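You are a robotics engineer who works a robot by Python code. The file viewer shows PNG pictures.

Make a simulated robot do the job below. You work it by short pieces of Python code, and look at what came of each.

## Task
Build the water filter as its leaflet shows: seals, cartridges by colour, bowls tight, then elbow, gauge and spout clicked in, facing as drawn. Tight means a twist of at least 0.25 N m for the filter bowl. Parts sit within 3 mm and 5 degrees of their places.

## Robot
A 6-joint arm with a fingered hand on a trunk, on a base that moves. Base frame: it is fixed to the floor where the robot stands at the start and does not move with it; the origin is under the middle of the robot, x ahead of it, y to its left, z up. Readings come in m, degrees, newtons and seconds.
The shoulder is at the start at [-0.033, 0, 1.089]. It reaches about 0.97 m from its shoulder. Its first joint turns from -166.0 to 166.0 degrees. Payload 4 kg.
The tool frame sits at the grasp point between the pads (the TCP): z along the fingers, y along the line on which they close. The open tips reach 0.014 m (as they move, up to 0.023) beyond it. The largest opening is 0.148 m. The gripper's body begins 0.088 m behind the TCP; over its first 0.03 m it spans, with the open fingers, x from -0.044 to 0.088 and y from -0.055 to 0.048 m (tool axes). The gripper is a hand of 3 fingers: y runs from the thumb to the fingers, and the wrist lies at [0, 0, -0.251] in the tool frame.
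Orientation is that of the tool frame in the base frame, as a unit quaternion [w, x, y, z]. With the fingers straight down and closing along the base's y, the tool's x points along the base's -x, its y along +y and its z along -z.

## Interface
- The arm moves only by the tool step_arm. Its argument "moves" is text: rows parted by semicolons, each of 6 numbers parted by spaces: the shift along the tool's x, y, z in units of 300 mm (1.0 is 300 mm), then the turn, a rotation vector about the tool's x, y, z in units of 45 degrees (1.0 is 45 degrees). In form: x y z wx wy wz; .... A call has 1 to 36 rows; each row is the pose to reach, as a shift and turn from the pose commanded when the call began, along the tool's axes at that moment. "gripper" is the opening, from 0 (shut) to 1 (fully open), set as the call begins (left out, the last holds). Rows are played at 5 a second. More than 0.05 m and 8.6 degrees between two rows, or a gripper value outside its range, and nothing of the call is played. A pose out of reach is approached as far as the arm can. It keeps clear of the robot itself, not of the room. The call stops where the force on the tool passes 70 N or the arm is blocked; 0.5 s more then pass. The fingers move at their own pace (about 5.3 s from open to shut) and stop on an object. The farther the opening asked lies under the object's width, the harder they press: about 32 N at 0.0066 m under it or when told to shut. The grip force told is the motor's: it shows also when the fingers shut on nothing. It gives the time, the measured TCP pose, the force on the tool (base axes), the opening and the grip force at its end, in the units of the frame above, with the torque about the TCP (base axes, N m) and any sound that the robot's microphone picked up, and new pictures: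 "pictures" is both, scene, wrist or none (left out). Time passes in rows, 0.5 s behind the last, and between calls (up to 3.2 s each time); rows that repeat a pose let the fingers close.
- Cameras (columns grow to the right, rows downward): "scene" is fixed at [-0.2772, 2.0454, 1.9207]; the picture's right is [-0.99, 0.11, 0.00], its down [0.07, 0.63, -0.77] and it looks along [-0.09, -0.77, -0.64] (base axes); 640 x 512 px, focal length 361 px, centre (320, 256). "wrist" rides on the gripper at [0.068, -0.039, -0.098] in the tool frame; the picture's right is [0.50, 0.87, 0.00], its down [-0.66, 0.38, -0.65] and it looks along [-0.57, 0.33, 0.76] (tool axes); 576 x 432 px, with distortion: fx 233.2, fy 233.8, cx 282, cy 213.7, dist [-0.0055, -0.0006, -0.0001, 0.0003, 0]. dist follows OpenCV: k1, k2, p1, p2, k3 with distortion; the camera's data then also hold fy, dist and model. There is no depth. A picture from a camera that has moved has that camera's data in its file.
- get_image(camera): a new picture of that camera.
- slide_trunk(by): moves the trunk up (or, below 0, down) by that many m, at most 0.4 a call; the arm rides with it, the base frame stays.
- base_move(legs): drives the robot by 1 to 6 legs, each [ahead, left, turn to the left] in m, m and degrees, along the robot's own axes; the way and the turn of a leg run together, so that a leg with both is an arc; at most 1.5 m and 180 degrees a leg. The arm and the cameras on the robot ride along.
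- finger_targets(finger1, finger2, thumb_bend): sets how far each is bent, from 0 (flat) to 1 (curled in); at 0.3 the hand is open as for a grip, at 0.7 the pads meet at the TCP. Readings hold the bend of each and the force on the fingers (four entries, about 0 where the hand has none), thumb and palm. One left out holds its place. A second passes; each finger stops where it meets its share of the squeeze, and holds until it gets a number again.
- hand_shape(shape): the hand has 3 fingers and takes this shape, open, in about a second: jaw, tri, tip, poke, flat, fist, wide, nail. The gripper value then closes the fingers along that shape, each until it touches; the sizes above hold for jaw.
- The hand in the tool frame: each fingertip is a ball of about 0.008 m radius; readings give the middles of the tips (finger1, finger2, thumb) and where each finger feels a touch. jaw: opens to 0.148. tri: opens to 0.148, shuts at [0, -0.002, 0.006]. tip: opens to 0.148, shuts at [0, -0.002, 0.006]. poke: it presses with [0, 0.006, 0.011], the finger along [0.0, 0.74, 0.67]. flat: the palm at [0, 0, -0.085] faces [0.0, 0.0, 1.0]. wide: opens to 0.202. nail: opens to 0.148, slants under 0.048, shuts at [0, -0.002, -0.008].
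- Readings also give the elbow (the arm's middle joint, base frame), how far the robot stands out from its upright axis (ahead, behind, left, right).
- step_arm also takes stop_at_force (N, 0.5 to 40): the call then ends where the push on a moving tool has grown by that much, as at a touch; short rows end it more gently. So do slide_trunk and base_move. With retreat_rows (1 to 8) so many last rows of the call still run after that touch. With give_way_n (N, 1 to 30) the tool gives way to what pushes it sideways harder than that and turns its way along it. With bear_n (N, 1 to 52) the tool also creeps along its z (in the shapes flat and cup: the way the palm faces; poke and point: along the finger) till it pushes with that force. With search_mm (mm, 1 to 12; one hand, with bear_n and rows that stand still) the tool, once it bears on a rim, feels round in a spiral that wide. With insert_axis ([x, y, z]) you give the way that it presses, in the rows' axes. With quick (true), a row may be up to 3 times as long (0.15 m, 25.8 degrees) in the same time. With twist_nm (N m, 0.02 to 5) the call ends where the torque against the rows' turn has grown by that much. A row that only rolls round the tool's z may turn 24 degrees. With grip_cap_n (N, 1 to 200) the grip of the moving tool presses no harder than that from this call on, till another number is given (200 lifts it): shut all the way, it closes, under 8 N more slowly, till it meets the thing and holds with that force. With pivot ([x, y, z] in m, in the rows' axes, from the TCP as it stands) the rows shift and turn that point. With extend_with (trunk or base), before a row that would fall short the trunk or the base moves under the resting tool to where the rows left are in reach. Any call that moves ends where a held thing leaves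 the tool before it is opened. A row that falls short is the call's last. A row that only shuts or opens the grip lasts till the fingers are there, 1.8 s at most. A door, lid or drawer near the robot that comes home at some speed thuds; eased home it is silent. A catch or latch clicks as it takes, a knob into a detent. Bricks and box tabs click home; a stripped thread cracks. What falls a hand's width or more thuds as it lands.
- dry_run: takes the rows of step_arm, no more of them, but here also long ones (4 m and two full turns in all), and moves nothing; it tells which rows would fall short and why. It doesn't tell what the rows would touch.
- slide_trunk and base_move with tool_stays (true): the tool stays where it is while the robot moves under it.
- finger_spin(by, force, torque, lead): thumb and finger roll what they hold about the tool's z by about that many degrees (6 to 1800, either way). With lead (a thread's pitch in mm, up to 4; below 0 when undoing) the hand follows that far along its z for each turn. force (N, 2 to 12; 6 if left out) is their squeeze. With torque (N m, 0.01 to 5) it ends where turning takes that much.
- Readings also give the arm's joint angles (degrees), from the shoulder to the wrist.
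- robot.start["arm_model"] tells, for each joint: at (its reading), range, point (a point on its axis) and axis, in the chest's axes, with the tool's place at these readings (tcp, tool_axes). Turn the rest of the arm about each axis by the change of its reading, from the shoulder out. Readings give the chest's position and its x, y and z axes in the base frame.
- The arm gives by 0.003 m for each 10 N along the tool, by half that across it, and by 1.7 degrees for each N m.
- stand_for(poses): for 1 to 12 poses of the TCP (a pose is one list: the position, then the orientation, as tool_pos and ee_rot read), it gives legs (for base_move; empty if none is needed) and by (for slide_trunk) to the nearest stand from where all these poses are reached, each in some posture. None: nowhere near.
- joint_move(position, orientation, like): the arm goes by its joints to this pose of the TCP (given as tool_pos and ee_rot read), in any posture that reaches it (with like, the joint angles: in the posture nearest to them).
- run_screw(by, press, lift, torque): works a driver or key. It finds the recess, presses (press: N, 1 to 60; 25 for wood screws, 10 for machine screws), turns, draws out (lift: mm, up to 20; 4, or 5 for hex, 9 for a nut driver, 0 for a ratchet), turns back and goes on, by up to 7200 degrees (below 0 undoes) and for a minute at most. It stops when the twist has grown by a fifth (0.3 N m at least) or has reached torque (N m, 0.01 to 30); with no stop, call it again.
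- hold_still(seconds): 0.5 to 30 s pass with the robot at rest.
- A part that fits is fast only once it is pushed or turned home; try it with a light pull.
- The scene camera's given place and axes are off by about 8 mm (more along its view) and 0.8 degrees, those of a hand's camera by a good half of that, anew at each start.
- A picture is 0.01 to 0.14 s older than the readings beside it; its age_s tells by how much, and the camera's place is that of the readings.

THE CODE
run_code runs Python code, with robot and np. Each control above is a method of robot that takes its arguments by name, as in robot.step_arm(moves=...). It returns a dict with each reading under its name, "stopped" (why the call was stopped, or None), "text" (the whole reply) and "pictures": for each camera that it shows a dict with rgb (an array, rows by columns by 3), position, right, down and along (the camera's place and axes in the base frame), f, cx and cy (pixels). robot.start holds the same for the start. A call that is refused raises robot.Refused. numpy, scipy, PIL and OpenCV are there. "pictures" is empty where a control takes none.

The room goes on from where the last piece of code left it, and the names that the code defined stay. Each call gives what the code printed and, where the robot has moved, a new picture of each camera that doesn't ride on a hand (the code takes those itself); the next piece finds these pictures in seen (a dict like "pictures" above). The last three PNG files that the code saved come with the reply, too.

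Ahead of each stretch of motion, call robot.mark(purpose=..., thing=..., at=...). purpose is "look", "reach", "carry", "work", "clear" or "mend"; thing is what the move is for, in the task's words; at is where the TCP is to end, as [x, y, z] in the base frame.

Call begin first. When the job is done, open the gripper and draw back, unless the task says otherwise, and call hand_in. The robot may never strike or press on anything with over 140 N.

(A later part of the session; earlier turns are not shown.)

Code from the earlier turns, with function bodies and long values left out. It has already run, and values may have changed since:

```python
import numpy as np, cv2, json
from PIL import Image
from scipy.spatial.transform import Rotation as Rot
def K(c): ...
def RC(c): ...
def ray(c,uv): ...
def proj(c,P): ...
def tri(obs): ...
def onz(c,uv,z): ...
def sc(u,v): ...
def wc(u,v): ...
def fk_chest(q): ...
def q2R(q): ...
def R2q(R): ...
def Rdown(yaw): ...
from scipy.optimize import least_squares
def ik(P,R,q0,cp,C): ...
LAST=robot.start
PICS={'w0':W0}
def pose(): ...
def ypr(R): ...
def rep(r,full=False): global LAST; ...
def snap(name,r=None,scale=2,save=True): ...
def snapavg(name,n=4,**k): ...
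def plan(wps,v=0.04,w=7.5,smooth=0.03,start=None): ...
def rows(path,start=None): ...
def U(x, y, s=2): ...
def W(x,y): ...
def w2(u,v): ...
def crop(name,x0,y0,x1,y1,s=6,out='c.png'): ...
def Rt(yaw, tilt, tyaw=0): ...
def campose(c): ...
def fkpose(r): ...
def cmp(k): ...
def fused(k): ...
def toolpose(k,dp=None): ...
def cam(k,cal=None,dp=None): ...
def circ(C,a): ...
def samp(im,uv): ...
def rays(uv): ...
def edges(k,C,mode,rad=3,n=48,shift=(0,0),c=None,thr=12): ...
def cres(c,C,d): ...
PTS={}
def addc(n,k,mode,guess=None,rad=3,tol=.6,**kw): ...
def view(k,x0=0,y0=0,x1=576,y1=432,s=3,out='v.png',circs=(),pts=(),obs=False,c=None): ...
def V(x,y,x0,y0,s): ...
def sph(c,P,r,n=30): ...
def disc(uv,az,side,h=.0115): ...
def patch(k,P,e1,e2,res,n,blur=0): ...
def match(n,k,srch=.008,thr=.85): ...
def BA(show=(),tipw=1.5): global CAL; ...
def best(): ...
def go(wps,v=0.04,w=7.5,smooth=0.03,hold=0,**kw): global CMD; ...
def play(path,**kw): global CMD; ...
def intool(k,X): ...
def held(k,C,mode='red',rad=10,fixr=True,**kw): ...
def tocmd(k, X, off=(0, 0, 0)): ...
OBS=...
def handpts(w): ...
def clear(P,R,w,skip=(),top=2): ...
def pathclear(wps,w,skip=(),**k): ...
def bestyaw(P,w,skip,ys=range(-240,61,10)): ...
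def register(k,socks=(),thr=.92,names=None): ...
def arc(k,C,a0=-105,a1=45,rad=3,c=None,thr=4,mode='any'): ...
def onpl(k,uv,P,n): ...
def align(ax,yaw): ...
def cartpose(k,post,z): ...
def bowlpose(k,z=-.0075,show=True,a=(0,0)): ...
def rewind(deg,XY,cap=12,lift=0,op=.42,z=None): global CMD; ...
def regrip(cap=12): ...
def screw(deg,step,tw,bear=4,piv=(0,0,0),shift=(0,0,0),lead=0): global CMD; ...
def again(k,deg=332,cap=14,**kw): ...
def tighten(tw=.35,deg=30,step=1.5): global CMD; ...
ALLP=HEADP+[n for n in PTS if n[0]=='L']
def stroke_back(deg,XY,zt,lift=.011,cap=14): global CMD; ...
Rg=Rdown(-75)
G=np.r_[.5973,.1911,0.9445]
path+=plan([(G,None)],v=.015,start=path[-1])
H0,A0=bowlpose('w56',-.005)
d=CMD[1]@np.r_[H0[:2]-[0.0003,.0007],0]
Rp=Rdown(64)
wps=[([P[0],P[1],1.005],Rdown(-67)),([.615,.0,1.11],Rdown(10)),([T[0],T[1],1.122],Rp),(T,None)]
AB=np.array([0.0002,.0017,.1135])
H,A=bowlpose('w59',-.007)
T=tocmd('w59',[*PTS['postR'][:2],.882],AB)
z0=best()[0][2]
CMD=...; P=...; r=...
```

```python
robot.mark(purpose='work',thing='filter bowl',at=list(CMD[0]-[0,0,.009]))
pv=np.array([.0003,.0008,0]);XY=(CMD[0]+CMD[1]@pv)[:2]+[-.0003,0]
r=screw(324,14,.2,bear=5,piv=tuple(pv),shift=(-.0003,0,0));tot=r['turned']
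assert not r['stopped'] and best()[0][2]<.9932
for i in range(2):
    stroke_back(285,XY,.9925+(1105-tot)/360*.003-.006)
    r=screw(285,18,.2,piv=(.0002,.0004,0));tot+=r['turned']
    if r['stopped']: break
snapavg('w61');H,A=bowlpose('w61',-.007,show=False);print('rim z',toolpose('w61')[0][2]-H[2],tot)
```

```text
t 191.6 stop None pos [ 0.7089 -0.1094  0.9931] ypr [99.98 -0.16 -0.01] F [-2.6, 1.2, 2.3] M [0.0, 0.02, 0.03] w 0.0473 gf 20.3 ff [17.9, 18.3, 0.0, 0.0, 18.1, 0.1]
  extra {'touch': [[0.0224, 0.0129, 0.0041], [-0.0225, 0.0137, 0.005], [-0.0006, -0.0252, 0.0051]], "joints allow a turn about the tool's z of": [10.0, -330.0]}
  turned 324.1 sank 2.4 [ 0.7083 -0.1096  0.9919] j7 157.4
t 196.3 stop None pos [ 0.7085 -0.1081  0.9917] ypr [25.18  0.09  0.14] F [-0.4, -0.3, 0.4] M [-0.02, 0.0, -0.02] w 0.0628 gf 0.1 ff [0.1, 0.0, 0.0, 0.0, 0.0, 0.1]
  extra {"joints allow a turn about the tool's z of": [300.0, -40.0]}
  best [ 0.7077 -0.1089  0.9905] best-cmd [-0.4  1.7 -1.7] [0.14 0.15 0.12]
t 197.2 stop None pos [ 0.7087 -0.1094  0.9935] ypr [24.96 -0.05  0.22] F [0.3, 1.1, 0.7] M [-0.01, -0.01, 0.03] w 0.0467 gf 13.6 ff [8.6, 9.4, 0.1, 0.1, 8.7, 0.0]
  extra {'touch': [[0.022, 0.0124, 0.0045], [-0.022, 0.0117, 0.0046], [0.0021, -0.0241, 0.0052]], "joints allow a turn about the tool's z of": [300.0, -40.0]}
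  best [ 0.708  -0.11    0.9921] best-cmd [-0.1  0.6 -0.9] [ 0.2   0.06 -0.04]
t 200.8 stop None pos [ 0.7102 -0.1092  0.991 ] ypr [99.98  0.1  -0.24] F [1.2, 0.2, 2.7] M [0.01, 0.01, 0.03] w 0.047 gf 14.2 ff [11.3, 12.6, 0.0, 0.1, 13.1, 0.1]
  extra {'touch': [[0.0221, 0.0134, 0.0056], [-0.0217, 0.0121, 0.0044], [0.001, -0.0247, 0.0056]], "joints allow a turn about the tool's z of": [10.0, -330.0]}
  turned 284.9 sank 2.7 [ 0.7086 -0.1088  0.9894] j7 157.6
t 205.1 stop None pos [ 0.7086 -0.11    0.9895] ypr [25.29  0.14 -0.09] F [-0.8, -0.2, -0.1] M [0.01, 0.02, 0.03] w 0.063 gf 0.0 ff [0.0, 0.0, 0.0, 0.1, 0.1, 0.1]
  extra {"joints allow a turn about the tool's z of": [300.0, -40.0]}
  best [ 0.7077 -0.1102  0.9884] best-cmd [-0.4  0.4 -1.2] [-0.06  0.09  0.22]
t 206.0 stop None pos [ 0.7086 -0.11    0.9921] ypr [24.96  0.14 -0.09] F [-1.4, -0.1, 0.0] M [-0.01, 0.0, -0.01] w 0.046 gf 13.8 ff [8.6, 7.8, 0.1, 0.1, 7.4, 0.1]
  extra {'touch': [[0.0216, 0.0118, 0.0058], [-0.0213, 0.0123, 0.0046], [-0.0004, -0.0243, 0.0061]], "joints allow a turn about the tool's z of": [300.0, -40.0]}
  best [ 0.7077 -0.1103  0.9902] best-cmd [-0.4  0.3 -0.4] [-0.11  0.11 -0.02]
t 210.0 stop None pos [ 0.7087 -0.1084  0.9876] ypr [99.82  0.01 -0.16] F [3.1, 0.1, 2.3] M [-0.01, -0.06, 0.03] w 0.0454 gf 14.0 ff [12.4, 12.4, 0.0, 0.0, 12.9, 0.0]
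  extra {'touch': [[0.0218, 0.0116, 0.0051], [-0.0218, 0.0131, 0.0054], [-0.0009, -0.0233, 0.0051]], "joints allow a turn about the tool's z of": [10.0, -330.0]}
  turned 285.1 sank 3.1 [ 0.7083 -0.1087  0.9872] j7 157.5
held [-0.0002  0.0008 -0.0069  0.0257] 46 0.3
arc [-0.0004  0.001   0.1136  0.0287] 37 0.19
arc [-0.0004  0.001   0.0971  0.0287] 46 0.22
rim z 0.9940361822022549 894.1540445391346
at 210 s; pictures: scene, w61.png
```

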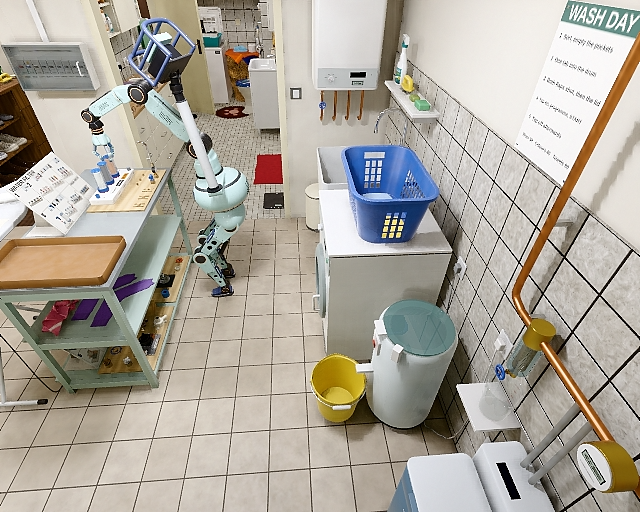

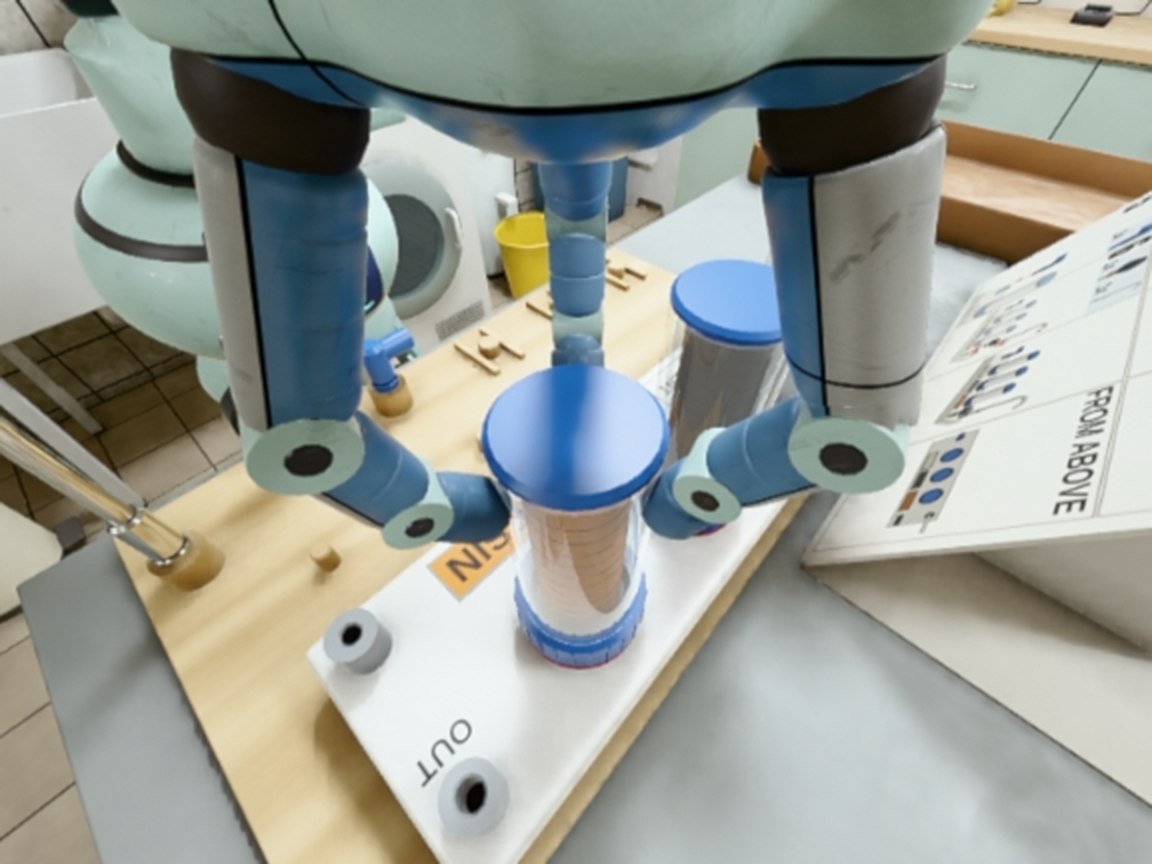

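```python
stroke_back(242,XY,.9885)
r=screw(250,10,.2,piv=(.0002,.0004,0));tot+=r['turned'];print(tot)
if r['stopped']:
    r=tighten(max(.15,.42-max(r['moment'][2],0)),deg=21)
snapavg('w62');H,A=bowlpose('w62',-.007,show=False);print('rim z',toolpose('w62')[0][2]-H[2],tot,clear(*best(),.047,('orange',)))
```

```text
t 213.8 stop None pos [ 0.7081 -0.1102  0.9884] ypr [-17.49   0.13   0.1 ] F [-0.3, -0.6, 0.4] M [-0.04, -0.02, 0.04] w 0.0632 gf 0.0 ff [0.0, 0.0, 0.1, 0.0, 0.1, 0.0]
  extra {"joints allow a turn about the tool's z of": [250.0, -80.0]}
  best [ 0.7076 -0.1102  0.9865] best-cmd [-0.5  0.4 -1. ] [0.07 0.11 0.47]
t 214.6 stop None pos [ 0.7091 -0.1095  0.9886] ypr [-17.72   0.1   -0.13] F [0.0, 0.5, -0.5] M [0.01, -0.03, -0.05] w 0.0489 gf 14.2 ff [8.5, 7.6, 0.0, 0.0, 7.2, 0.0]
  extra {'touch': [[0.0223, 0.0119, 0.0058], [-0.0202, 0.013, 0.0054], [-0.0007, -0.0247, 0.0046]], "joints allow a turn about the tool's z of": [250.0, -80.0]}
  best [ 0.7082 -0.1099  0.9873] best-cmd [ 0.2  0.7 -1.2] [-0.05  0.12  0.21]
t 219.5 stop stopped in row 23: the torque grew by the amount asked; the commanded pose is now the measured one pos [ 0.7082 -0.1092  0.9876] ypr [132.35  -0.2   -0.16] F [2.0, -3.0, 0.1] M [0.06, -0.01, 0.09] w 0.0488 gf 14.4 ff [10.4, 11.6, 0.1, 0.0, 11.1, 0.0]
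  extra {'touch': [[0.0216, 0.0107, 0.0041], [-0.0215, 0.0131, 0.0062], [0.0, -0.0249, 0.0049]], "joints allow a turn about the tool's z of": [40.0, -290.0], 'stopped in row 23': 'the torque grew by the amount asked; the commanded pose is now the measured one'}
  turned 209.8 sank 1.9 [ 0.7077 -0.1097  0.9854] j7 124.9
1103.976776979316
t 221.3 stop stopped in row 5: the torque grew by the amount asked; the commanded pose is now the measured one pos [ 0.7078 -0.1087  0.9873] ypr [127.02  -0.26  -0.26] F [-0.8, -1.4, 0.1] M [0.0, -0.04, 0.41] w 0.0483 gf 25.4 ff [21.2, 20.6, 0.1, 0.1, 20.4, 0.0]
  extra {'touch': [[0.0239, 0.0095, 0.0045], [-0.0213, 0.014, 0.0039], [0.0003, -0.0243, 0.005]], "joints allow a turn about the tool's z of": [40.0, -300.0], 'stopped in row 5': 'the torque grew by the amount asked; the commanded pose is now the measured one'}
turned 5.3
held [ 0.0002  0.0003 -0.0075  0.0257] 47 0.41
arc [0.0001 0.0011 0.113  0.0287] 37 0.21
arc [0.0001 0.0008 0.0965 0.0287] 48 0.43
rim z 0.992881929641814 1103.976776979316 [(31.3, 'bowlM'), (75.2, 'postR')]
at 221 s; pictures: scene, w62.png
```

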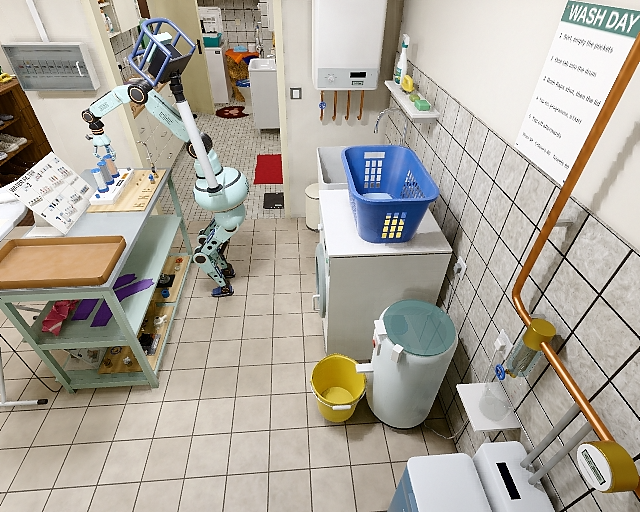

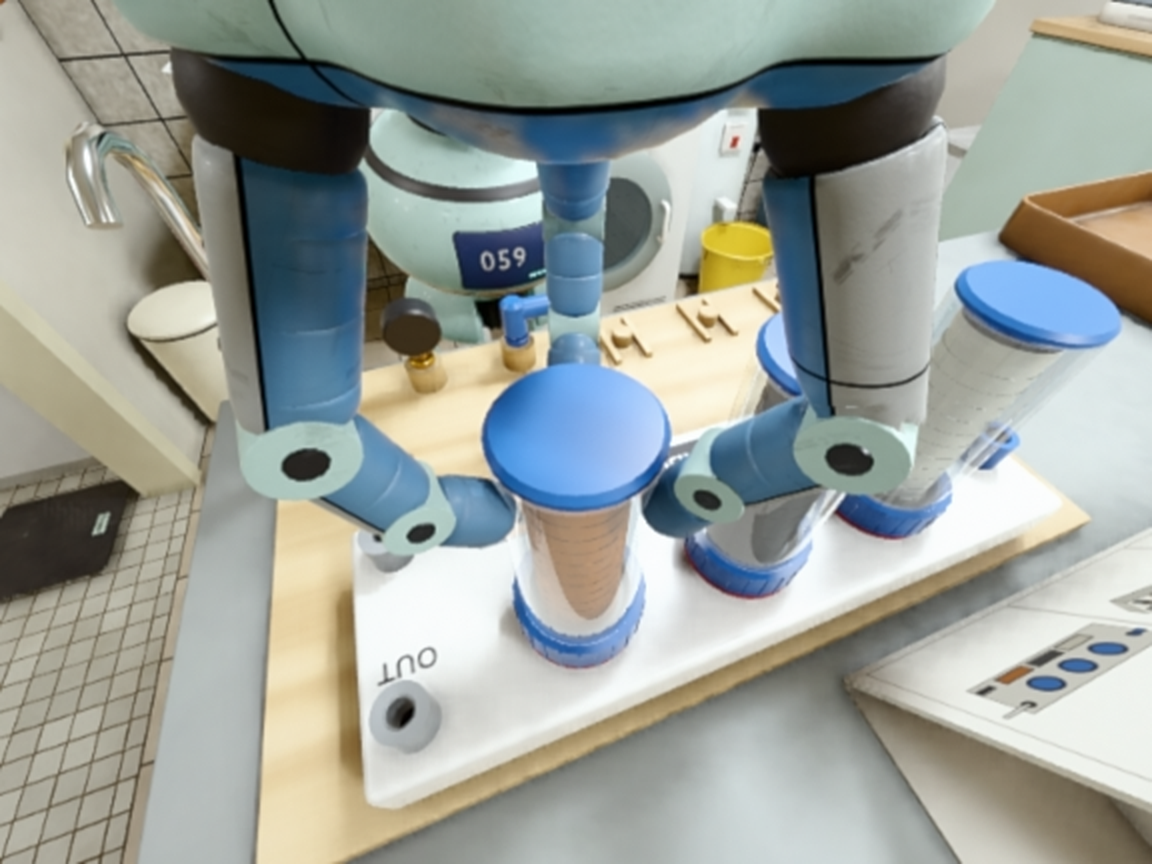

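```python
OBS['bowlR']=(*PTS['postR'][:2],.026,.87,.995);del OBS['orange']
for k in('w20','w30'): register(k,('sockBar',))
em=tri([(cam(k),U(*uv)) for k,uv in[('w15',(703,250)),('w30',(836,546)),('w56',(1056,397)),('w55',(699,299))]]);print('mouth',em)
et=tri([(cam('w19'),V(1036,1218,180,160,5)),(cam('w15'),U(738,186)),(cam('w20'),U(810,799)),(cam('w37'),U(96,577)),(cam('w59'),U(178,506))]);print('top',et)
print('az',np.degrees(np.arctan2(*(em[0]-et[0])[[1,0]])),'head az',np.degrees(np.arctan2(*(PTS['postL']-PTS['postR'])[[1,0]])))
def strip(ks,P,h=32,s=6,pts=(),circs=(),out='v.png',ncol=4):
    ims=[]
    for k in ks:
        u,v=proj(cam(k),P)[0];x,y=int(575-u),int(431-v)
        view(k,x-h,y-h,x+h,y+h,s,'/tmp/t.jpg',circs=circs,pts=pts);ims.append(np.array(Image.open('/tmp/t.jpg')))
    while len(ims)%ncol: ims.append(ims[0]*0)
    Image.fromarray(np.vstack([np.hstack(ims[i:i+ncol]) for i in range(0,len(ims),ncol)])).save(out)
x,y,z=et[0]
strip(['w15','w30','w37','w53','w55','w59'],[x,y+.008,.862],h=48,s=5,pts=[em[0],et[0]],circs=[[x,y,z-.002,.009],[x,y,.848,.009],[x,y,.8285,.014]],ncol=3)
```

```text
{'H4': 0.96, 'H5': 0.98, 'H8': 0.97, 'H9': 0.95}
sockBar w20 43 [ 0.6468 -0.1854  0.8858  0.0037] rms 0.19 med 112.1
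w20 dp [ 0.5 -0.1 -0.2] [ 0.01 -0.   -0.02] res [ 0.   0.1  0.  -0.   0.6  0.1 -0.1 -0.1]
{'H3': 0.96, 'H4': 0.96, 'H8': 0.98}
sockBar w30 45 [ 0.6464 -0.1841  0.8858  0.0037] rms 0.29 med 102.5
w30 dp [0.8 0.2 0.9] [ 0.03 -0.02 -0.15] res [ 0.3  0.2  0.2 -0.1  0.2  0. ]
mouth (array([ 0.4863, -0.0428,  0.8782]), [1.29, 1.6, 0.36, 0.49])
top (array([ 0.4859, -0.0716,  0.8864]), [0.5, 1.21, 1.23, 1.56, 0.84])
az 89.09499381857985 head az 87.30832090136738
at 221 s; pictures: v.png
```

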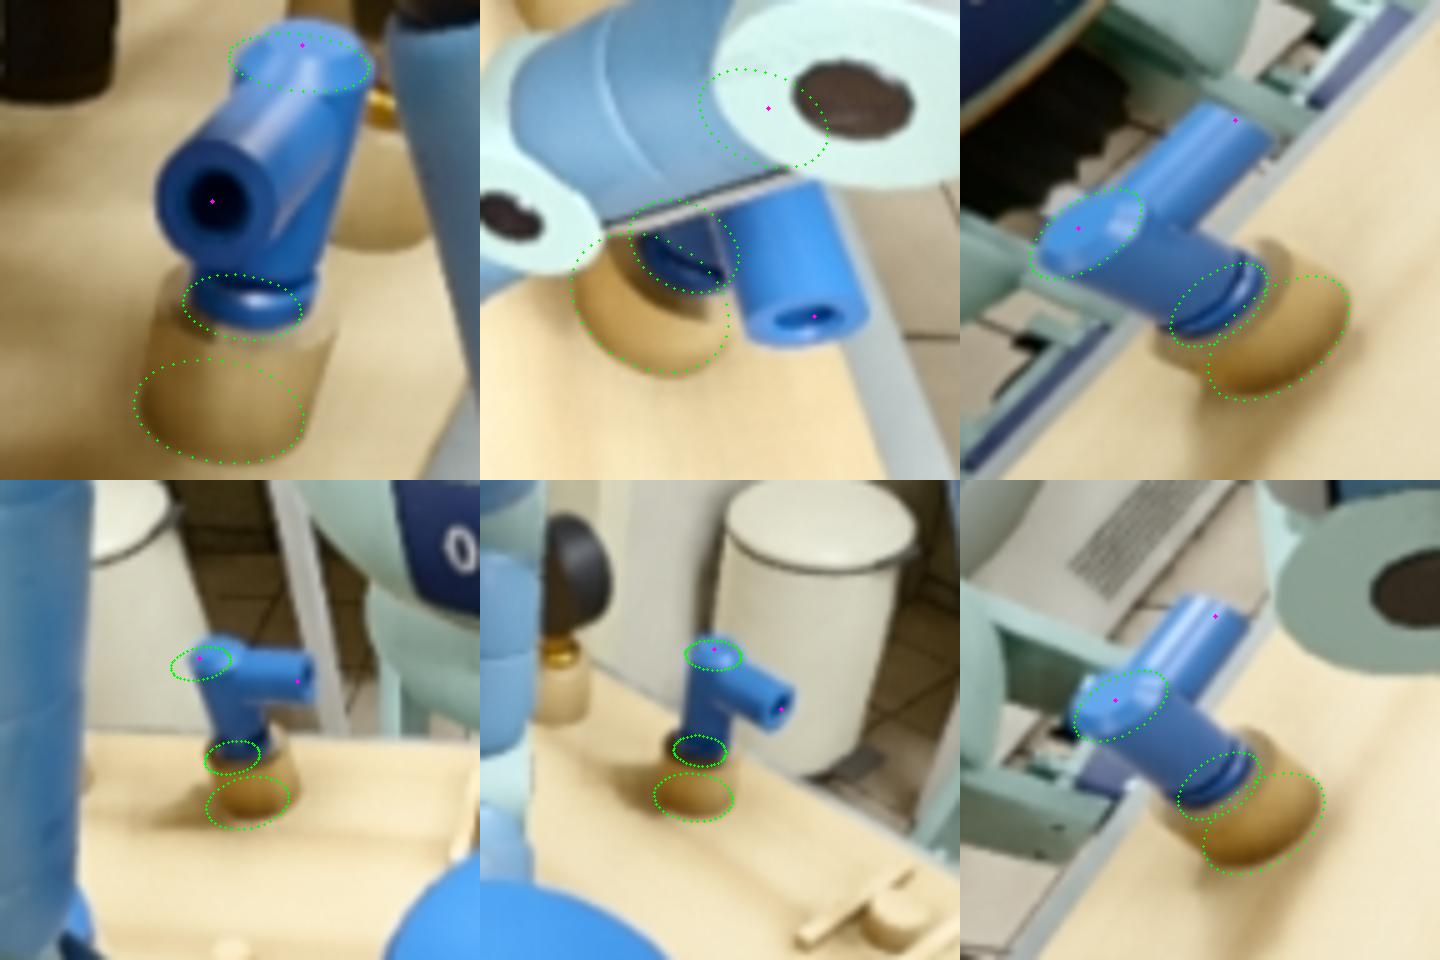

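```python
HAZ=-2.65
robot.mark(purpose='clear',thing='filter bowl',at=list(CMD[0]+[0,0,.04]))
r=play([(CMD[0],CMD[1]),(CMD[0]+[0,0,.001],CMD[1])],gripper=.5);CMD=best()
Rg=Rdown(180+HAZ);G=np.r_[.4857,-.0714,0.884];P=CMD[0]
wps=[([P[0],P[1],1.028],Rdown(132)),([.60,-.085,1.025],Rdown(153)),(G+[0.003,0,.07],Rg),(G+[0,0,.03],Rg)]
print(pathclear(wps,.074,('bowlR',)),pathclear(wps,.074),clear(G,Rg,.035,('elbow','elbow_m')))
robot.mark(purpose='reach',thing='elbow',at=list(G))
go(wps,w=8.2,smooth=.02);snapavg('w63',scale=3)
```

```text
t 222.8 stop None pos [ 0.7082 -0.108   0.9865] ypr [126.51  -0.15  -0.31] F [0.4, -0.1, 0.2] M [-0.02, -0.04, -0.02] w 0.0741 gf 0.1 ff [0.0, 0.0, 0.0, 0.0, 0.1, 0.1]
  extra {"joints allow a turn about the tool's z of": [40.0, -300.0]}
  best [ 0.7074 -0.1084  0.9852] best-cmd [ 0.   0.4 -0.9] [-0.02  0.   -0.6 ]
(13.3, 'elbow_m') (8.6, 'bowlR') [(31.9, 'gauge'), (102.3, 'spout')]
t 225.2 stop None pos [ 0.4866 -0.0714  0.9142] ypr [177.48  -0.34   0.01] F [-0.9, -0.1, 0.0] M [0.0, -0.02, 0.02] w 0.0742 gf 0.0 ff [0.0, 0.0, 0.0, 0.1, 0.0, 0.0]
  extra {"joints allow a turn about the tool's z of": [90.0, -250.0]}
  best [ 0.4859 -0.0726  0.9137] best-cmd [ 0.2 -1.2 -0.3] [0.01 0.23 0.1 ]
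at 225 s; pictures: scene, w63.png
```

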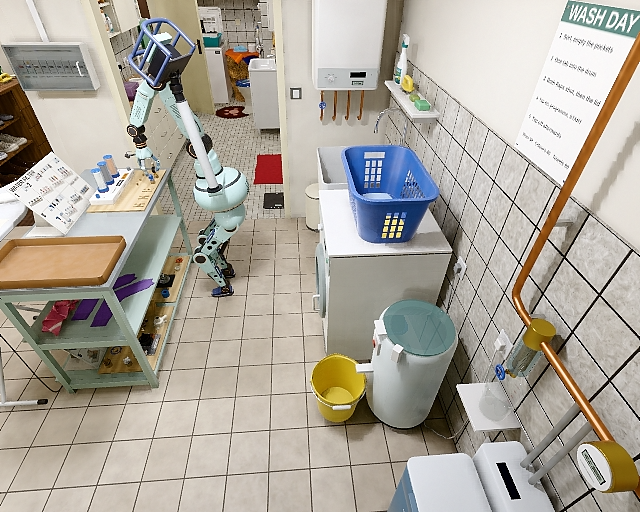

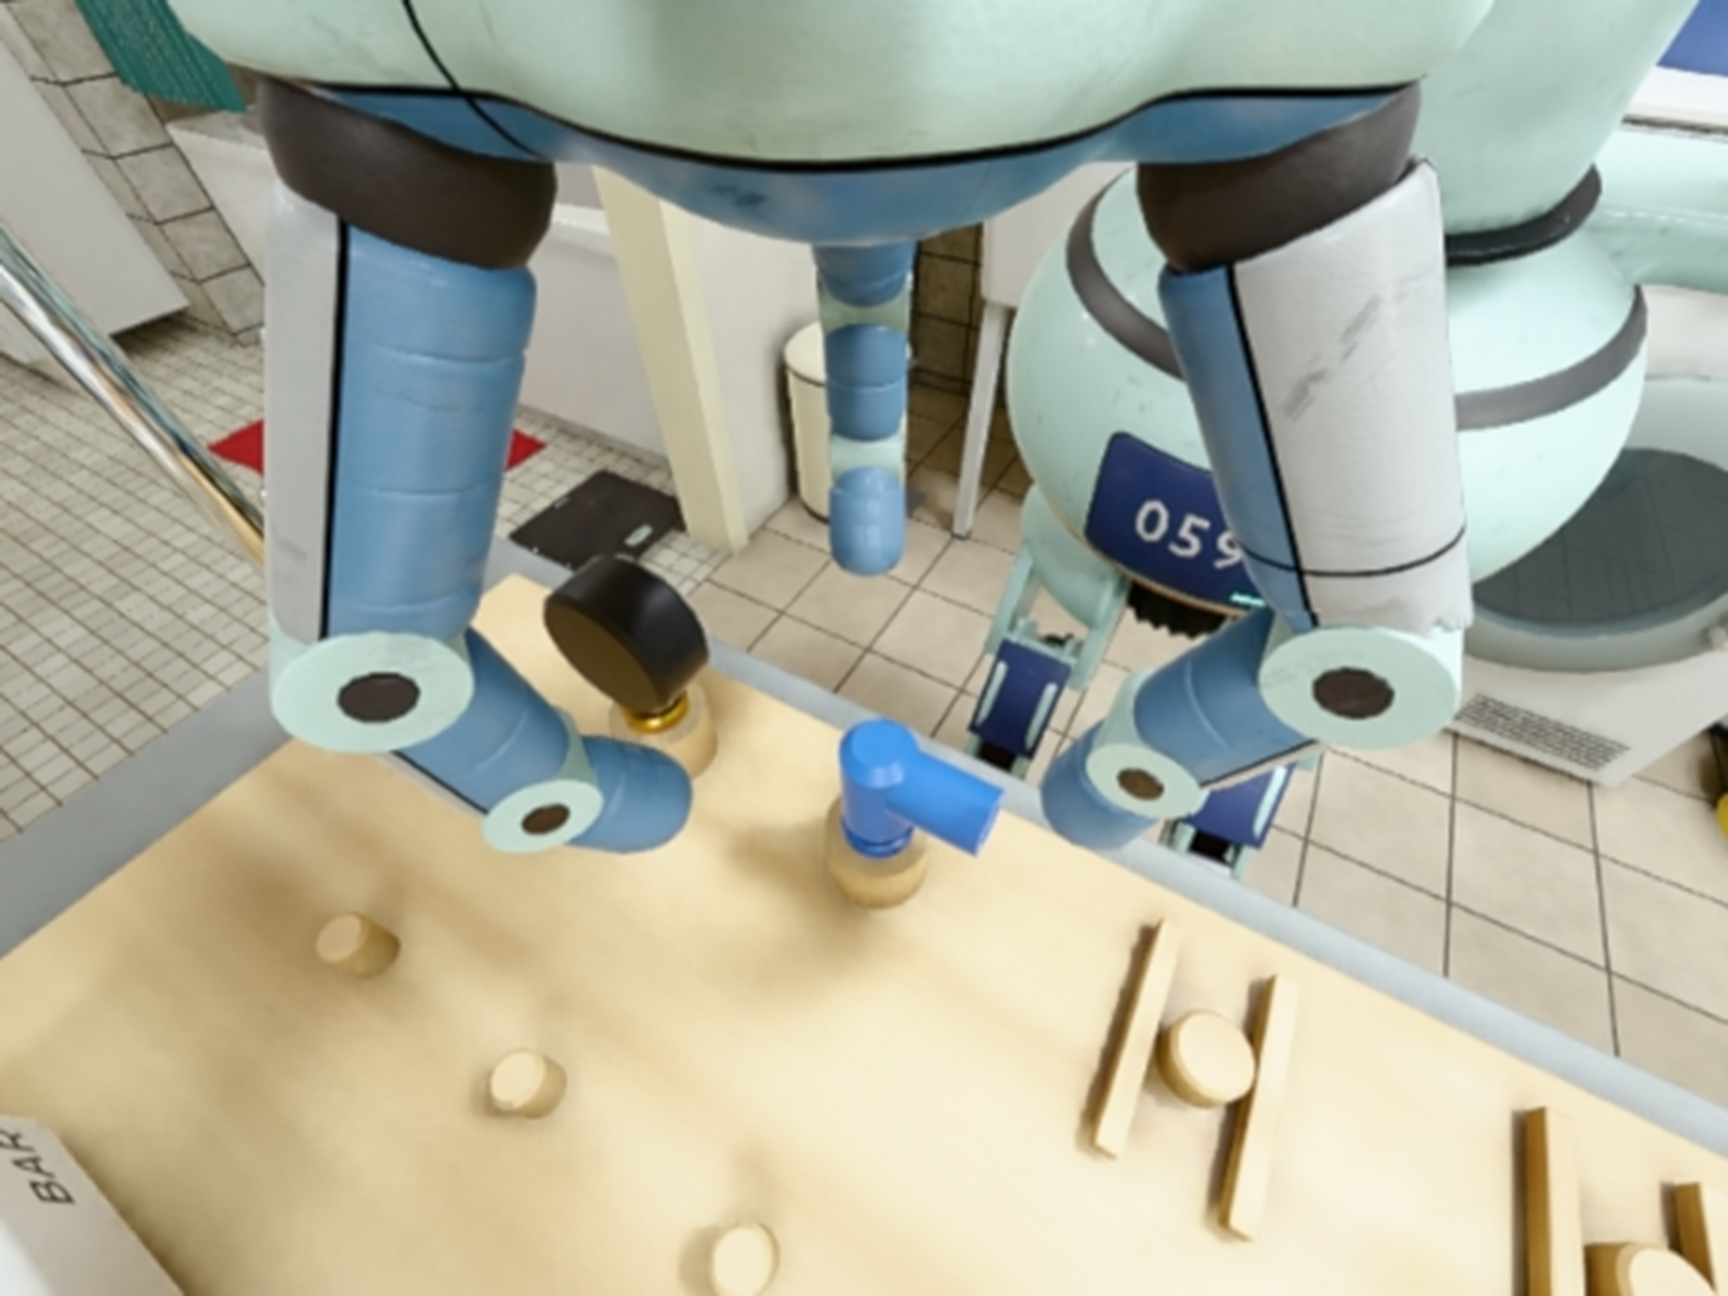

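```python
def sd_cyl(r,h,R,h0,h1,ch=0):
    dr=r-R;dh=np.maximum(h0-h,h-h1);d=np.where((dr>0)&(dh>0),np.hypot(np.maximum(dr,0),np.maximum(dh,0)),np.maximum(dr,dh))
    return np.maximum(d,(dr+dh+ch)*.7071) if ch else d
# local frame: origin at the top of the body, z up, x along the arm
def sd_elbow(X,s):
    rb,ra,za,La,hb,rs,Ls=s;r=np.hypot(X[...,0],X[...,1]);z=X[...,2]
    d=np.minimum(sd_cyl(r,z,rb,-hb,0,.0018),sd_cyl(np.hypot(X[...,1],z+za),X[...,0],ra,0,La,.0005))
    return np.minimum(d,sd_cyl(r,z,rs,-hb-Ls,-hb+.005,.0008)) if Ls>0 else d
def silres(sd,s,P,R,c,d,mid=(0,0,-.02),span=.06,n=121):
    Rc=np.array([c['right'],c['down'],c['along']]).T;D=d@Rc.T;D/=np.linalg.norm(D,axis=1)[:,None]
    o=R.T@(c['position']-P);D=D@R;t0=(np.array(mid)-o)@D.T
    t=t0[:,None]+np.linspace(-span,span,n)[None];v=sd(o+t[...,None]*D[:,None],s);j=v.argmin(1);tb=t[np.arange(len(j)),j]
    t=tb[:,None]+np.linspace(-1,1,41)[None]*2*span/n;v=sd(o+t[...,None]*D[:,None],s)
    return v.min(1)/tb*233.5
def contour(k,f,thr,seed,h=70):
    u,v=int(seed[0]),int(seed[1]);x0,y0=max(u-h,0),max(v-h,0);im=PICS[k]['rgb'][y0:v+h,x0:u+h].astype(np.float32)
    g=cv2.resize(f(im),None,fx=6,fy=6,interpolation=cv2.INTER_CUBIC)
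    cs,_=cv2.findContours((g>thr).astype(np.uint8),cv2.RETR_EXTERNAL,cv2.CHAIN_APPROX_NONE)
    p=np.vstack([c[::8,0] for c in cs if len(c)>60]).astype(float);return (p+.5)/6-.5+[x0,y0]
blue=lambda im:(im[...,2]-im[...,0])
Rz=lambda a:Rot.from_euler('z',a,degrees=True).as_matrix()
ES=np.array([.009,.008,.009,.029,.041,.005,0]);EP=np.array([.4857,-.0714,.8875]);EA=88.
ks=['w63','w15','w37','w59','w19','w20','w28'];CT={k:contour(k,blue,45,proj(cam(k),EP-[0,0,.015])[0]) for k in ks}
for it in range(2):
    DD={}
    for k in ks:
        p_=CT[k];p_=p_[(p_[:,0]>2)&(p_[:,1]>2)&(p_[:,0]<573)];d=rays(p_);DD[k]=d[np.abs(silres(sd_elbow,ES,EP,Rz(EA),cam(k),d))<(4 if it==0 else 2.5)]
    def f(x):
        s=np.r_[x[4:9],.005,0];return np.concatenate([silres(sd_elbow,s,x[:3]+x[9+3*i:12+3*i],Rz(x[3]*1e3),cam(k),DD[k])/1. for i,k in enumerate(ks)]+[x[9:]/.0005])
    o=least_squares(f,np.r_[EP,EA/1e3,ES[:5],np.zeros(3*len(ks))],x_scale=1e-3,loss='soft_l1',f_scale=.5,diff_step=None,max_nfev=25)
    EP=o.x[:3];EA=o.x[3]*1e3;ES[:5]=o.x[4:9];print(EP,EA,ES,np.median(np.abs(o.fun)),(o.x[9:].reshape(-1,3)*1e3).round(1).tolist())
EP63=EP+o.x[9:12];print(intool('w63',EP63))
```

```text
[ 0.4855 -0.0706  0.887 ] 88.81736068478428 [0.0086 0.0078 0.0097 0.0275 0.0383 0.005  0.    ] 0.21893981773343343 [[-1.2, -0.3, -0.0], [-0.6, -0.7, -0.1], [0.1, 0.3, -0.1], [-0.8, -0.1, 1.0], [0.4, 0.0, 0.0], [0.3, 0.2, 0.2], [0.3, 0.2, -0.3]]
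[ 0.4856 -0.0706  0.8872] 88.82248630118936 [0.0086 0.0078 0.0097 0.0274 0.0382 0.005  0.    ] 0.21593353133702187 [[-1.2, -0.3, -0.0], [-0.8, -0.5, -0.1], [0.1, 0.3, -0.1], [-0.7, -0.0, 1.0], [0.3, 0.0, 0.0], [0.2, 0.1, 0.2], [0.3, 0.2, -0.3]]
[-0.0015 -0.0016  0.0264]
at 225 s; pictures: none, as the robot has not moved
```

```python
r=robot.finger_targets(finger1=.6,finger2=.6,thumb_bend=.5);rep(r);print(r['fingertips'],r['bend'])
T=tocmd('w63',EP63-[0,0,.0097],(0,0.0003,.0058))
go([(T+[0,0,.018],None),(T,None)],v=.012,smooth=.002);snapavg('w64',scale=3);print(LAST['fingertips'],LAST['bend'])
FLIP=np.diag([1.,-1,-1])
def Rl(az,tx=0,ty=0): return Rot.from_rotvec(np.radians([tx,ty,0])).as_matrix()@Rz(az)@FLIP
def fitheld(k,sd,s,P,az,cont,free=(0,1,2,3),tilt=(0,0),prior=(.004,.004,.004,.006,.006,.006),gate=(5,3,2),**kw):
    c=cam(None);x=np.r_[P,az/1e3,np.array(tilt)/1e3];x0=x.copy();d0=rays(cont);free=list(free)
    for g in gate:
        d=d0[np.abs(silres(sd,s,x[:3],Rl(*x[3:]*1e3),c,d0,**kw))<g]
        def f(y):
            z=x.copy();z[free]=y;return np.r_[silres(sd,s,z[:3],Rl(*z[3:]*1e3),c,d,**kw),(z-x0)/prior]
        o=least_squares(f,x[free],x_scale=1e-3,loss='soft_l1',f_scale=.4,max_nfev=30);x[free]=o.x
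    print('fit P',x[:3],'az,tilt',(x[3:]*1e3).round(1),len(d),np.median(np.abs(o.fun)).round(2));return x[:3],x[3:]*1e3
ct=cam(None);Pe,ae=fitheld('w64',sd_elbow,ES,[0,0,-.004],-90,contour('w64',blue,60,proj(ct,[0,0,.01])[0]))
```

```text
t 226.7 stop None pos [ 0.4855 -0.0736  0.914 ] ypr [177.36  -0.34   0.01] F [-0.1, 0.9, 0.5] M [0.0, -0.01, 0.01] w 0.0477 gf 0.1 ff [0.1, 0.0, 0.1, 0.1, 0.1, 0.0]
  extra {'mean force': [-0.16, 0.1, -0.07]}
[[0.0226, 0.0132, 0.006], [-0.0227, 0.0133, 0.0055], [0.0001, -0.0448, 0.0069]] [0.6, 0.6, 0.5]
t 227.9 stop None pos [ 0.4836 -0.0694  0.885 ] ypr [177.36  -0.34   0.01] F [-0.6, -0.2, 0.3] M [0.0, 0.0, 0.01] w 0.0477 gf 0.1 ff [0.1, 0.1, 0.1, 0.0, 0.0, 0.0]
  extra {"joints allow a turn about the tool's z of": [90.0, -250.0]}
  best [ 0.4837 -0.07    0.884 ] best-cmd [-0.6 -0.5  0.3] [0.01 0.24 0.02]
[[0.0226, 0.0132, 0.006], [-0.0227, 0.0133, 0.0055], [0.0001, -0.0448, 0.0069]] [0.6, 0.6, 0.5]
fit P [ 0.0002  0.0016 -0.0017] az,tilt [-92.4   0.    0. ] 136 0.31
at 228 s; pictures: scene, w64.png
```

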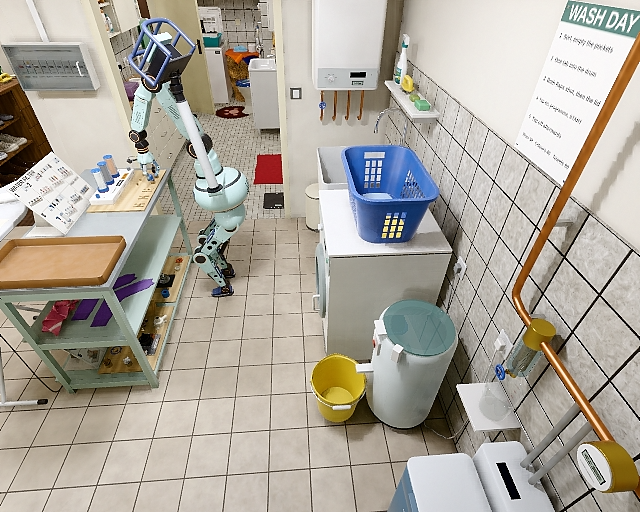

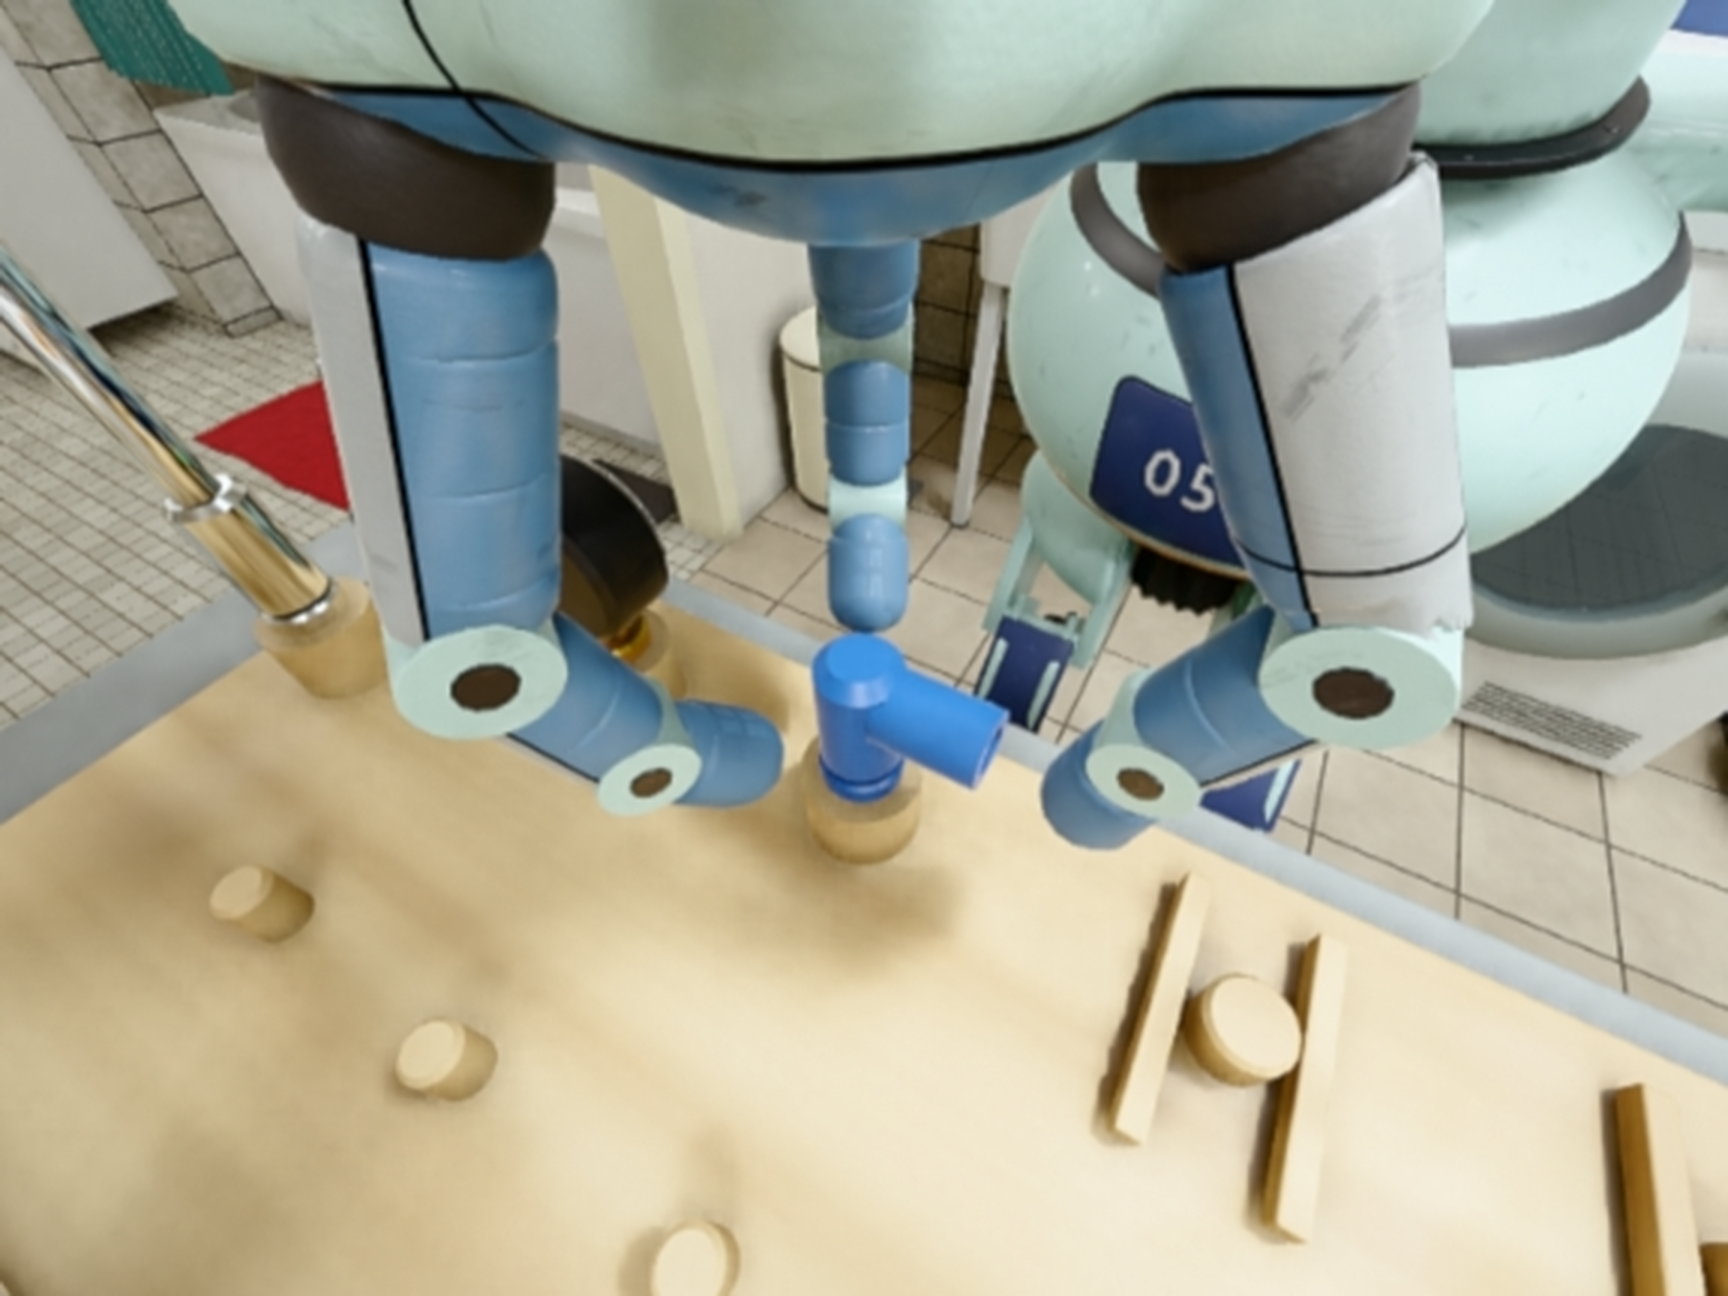

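```python
r=robot.finger_targets(finger1=.695,finger2=.695,thumb_bend=.6);rep(r);print(r['fingertips'],r['bend']);snapavg('w65',save=False)
view('w65',220,170,380,310,8,'v.png')
```

```text
t 229.2 stop None pos [ 0.4848 -0.0683  0.8869] ypr [177.25  -0.01  -0.34] F [0.8, 6.6, 4.6] M [0.1, -0.05, 0.0] w 0.0234 gf 15.6 ff [8.0, 7.2, 0.1, 0.0, 17.0, 0.0]
  extra {'mean force': [0.51, 3.25, 2.58], 'touch': [[0.0092, 0.0075, 0.0093], [-0.0074, 0.0069, 0.0077], [-0.0001, -0.0223, 0.0074]]}
[[0.0142, 0.0087, 0.0089], [-0.0142, 0.0081, 0.009], [0.0, -0.0272, 0.006]] [0.64, 0.65, 0.6]
at 229 s; pictures: scene, v.png
```

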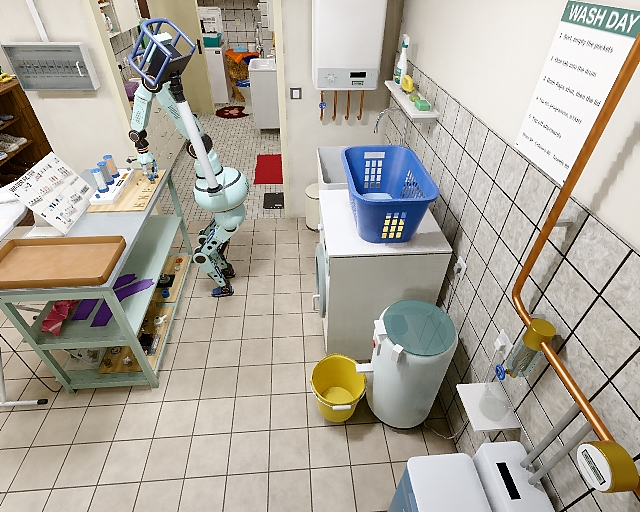

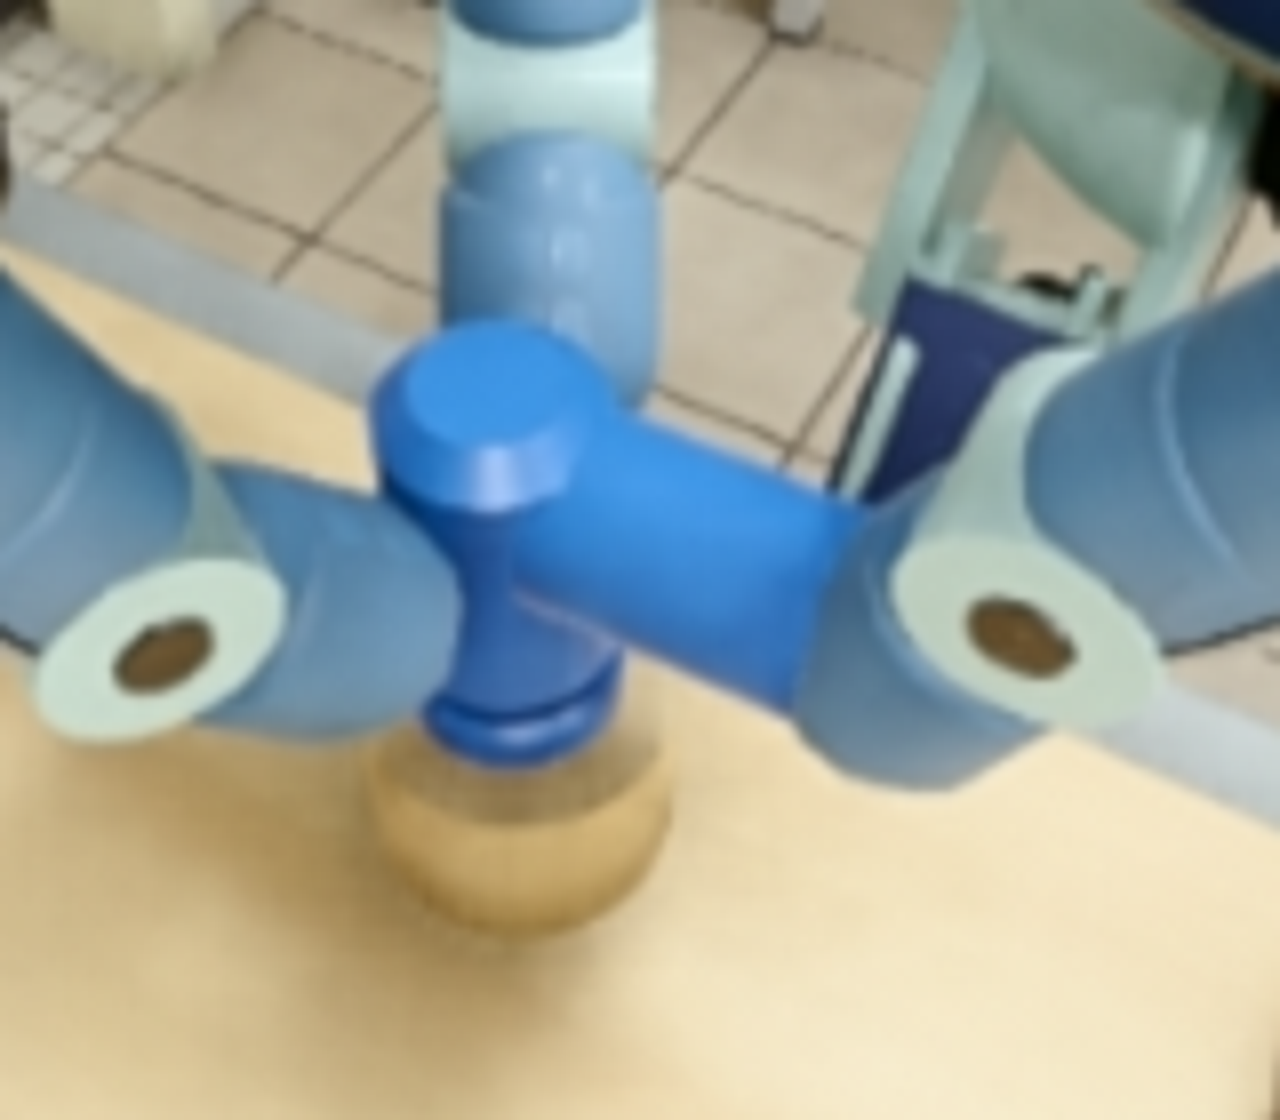

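```python
r=robot.finger_targets(thumb_bend=.58);rep(r);print(r['fingertips'],r['bend'])
```

```text
t 230.1 stop None pos [ 0.4853 -0.0711  0.8857] ypr [177.25  -0.11   0.  ] F [0.5, -1.9, 2.9] M [-0.02, 0.0, 0.01] w 0.0275 gf 7.0 ff [7.5, 6.8, 0.0, 0.1, 0.1, 0.1]
  extra {'mean force': [0.47, 0.46, 2.89], 'touch': [[0.0087, 0.0022, 0.0081], [-0.0075, 0.0041, 0.0077], None]}
[[0.0141, 0.0057, 0.0074], [-0.0128, 0.0051, 0.0076], [0.0005, -0.0353, 0.0065]] [0.65, 0.66, 0.56]
at 230 s; pictures: scene
```

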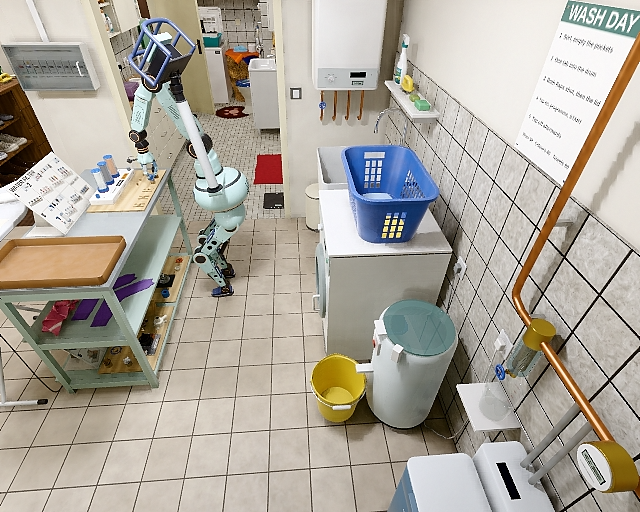

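```python
r=robot.finger_targets(thumb_bend=.582);rep(r);print(r['fingertips'],r['bend']);snapavg('w66',save=False)
view('w66',220,170,380,310,8,'v.png')
```

```text
t 231.4 stop None pos [ 0.4845 -0.0701  0.8866] ypr [177.25  -0.23   0.01] F [-0.4, 0.6, 2.6] M [0.02, 0.04, -0.02] w 0.026 gf 7.4 ff [6.9, 6.5, 0.0, 0.1, 2.0, 0.0]
  extra {'mean force': [0.58, 0.42, 3.69], 'touch': [[0.009, 0.0055, 0.0081], [-0.008, 0.0045, 0.008], [0.001, -0.0274, 0.0073]]}
[[0.0144, 0.0076, 0.0075], [-0.0129, 0.0064, 0.0082], [-0.0001, -0.0318, 0.0067]] [0.65, 0.66, 0.57]
at 231 s; pictures: scene, v.png
```

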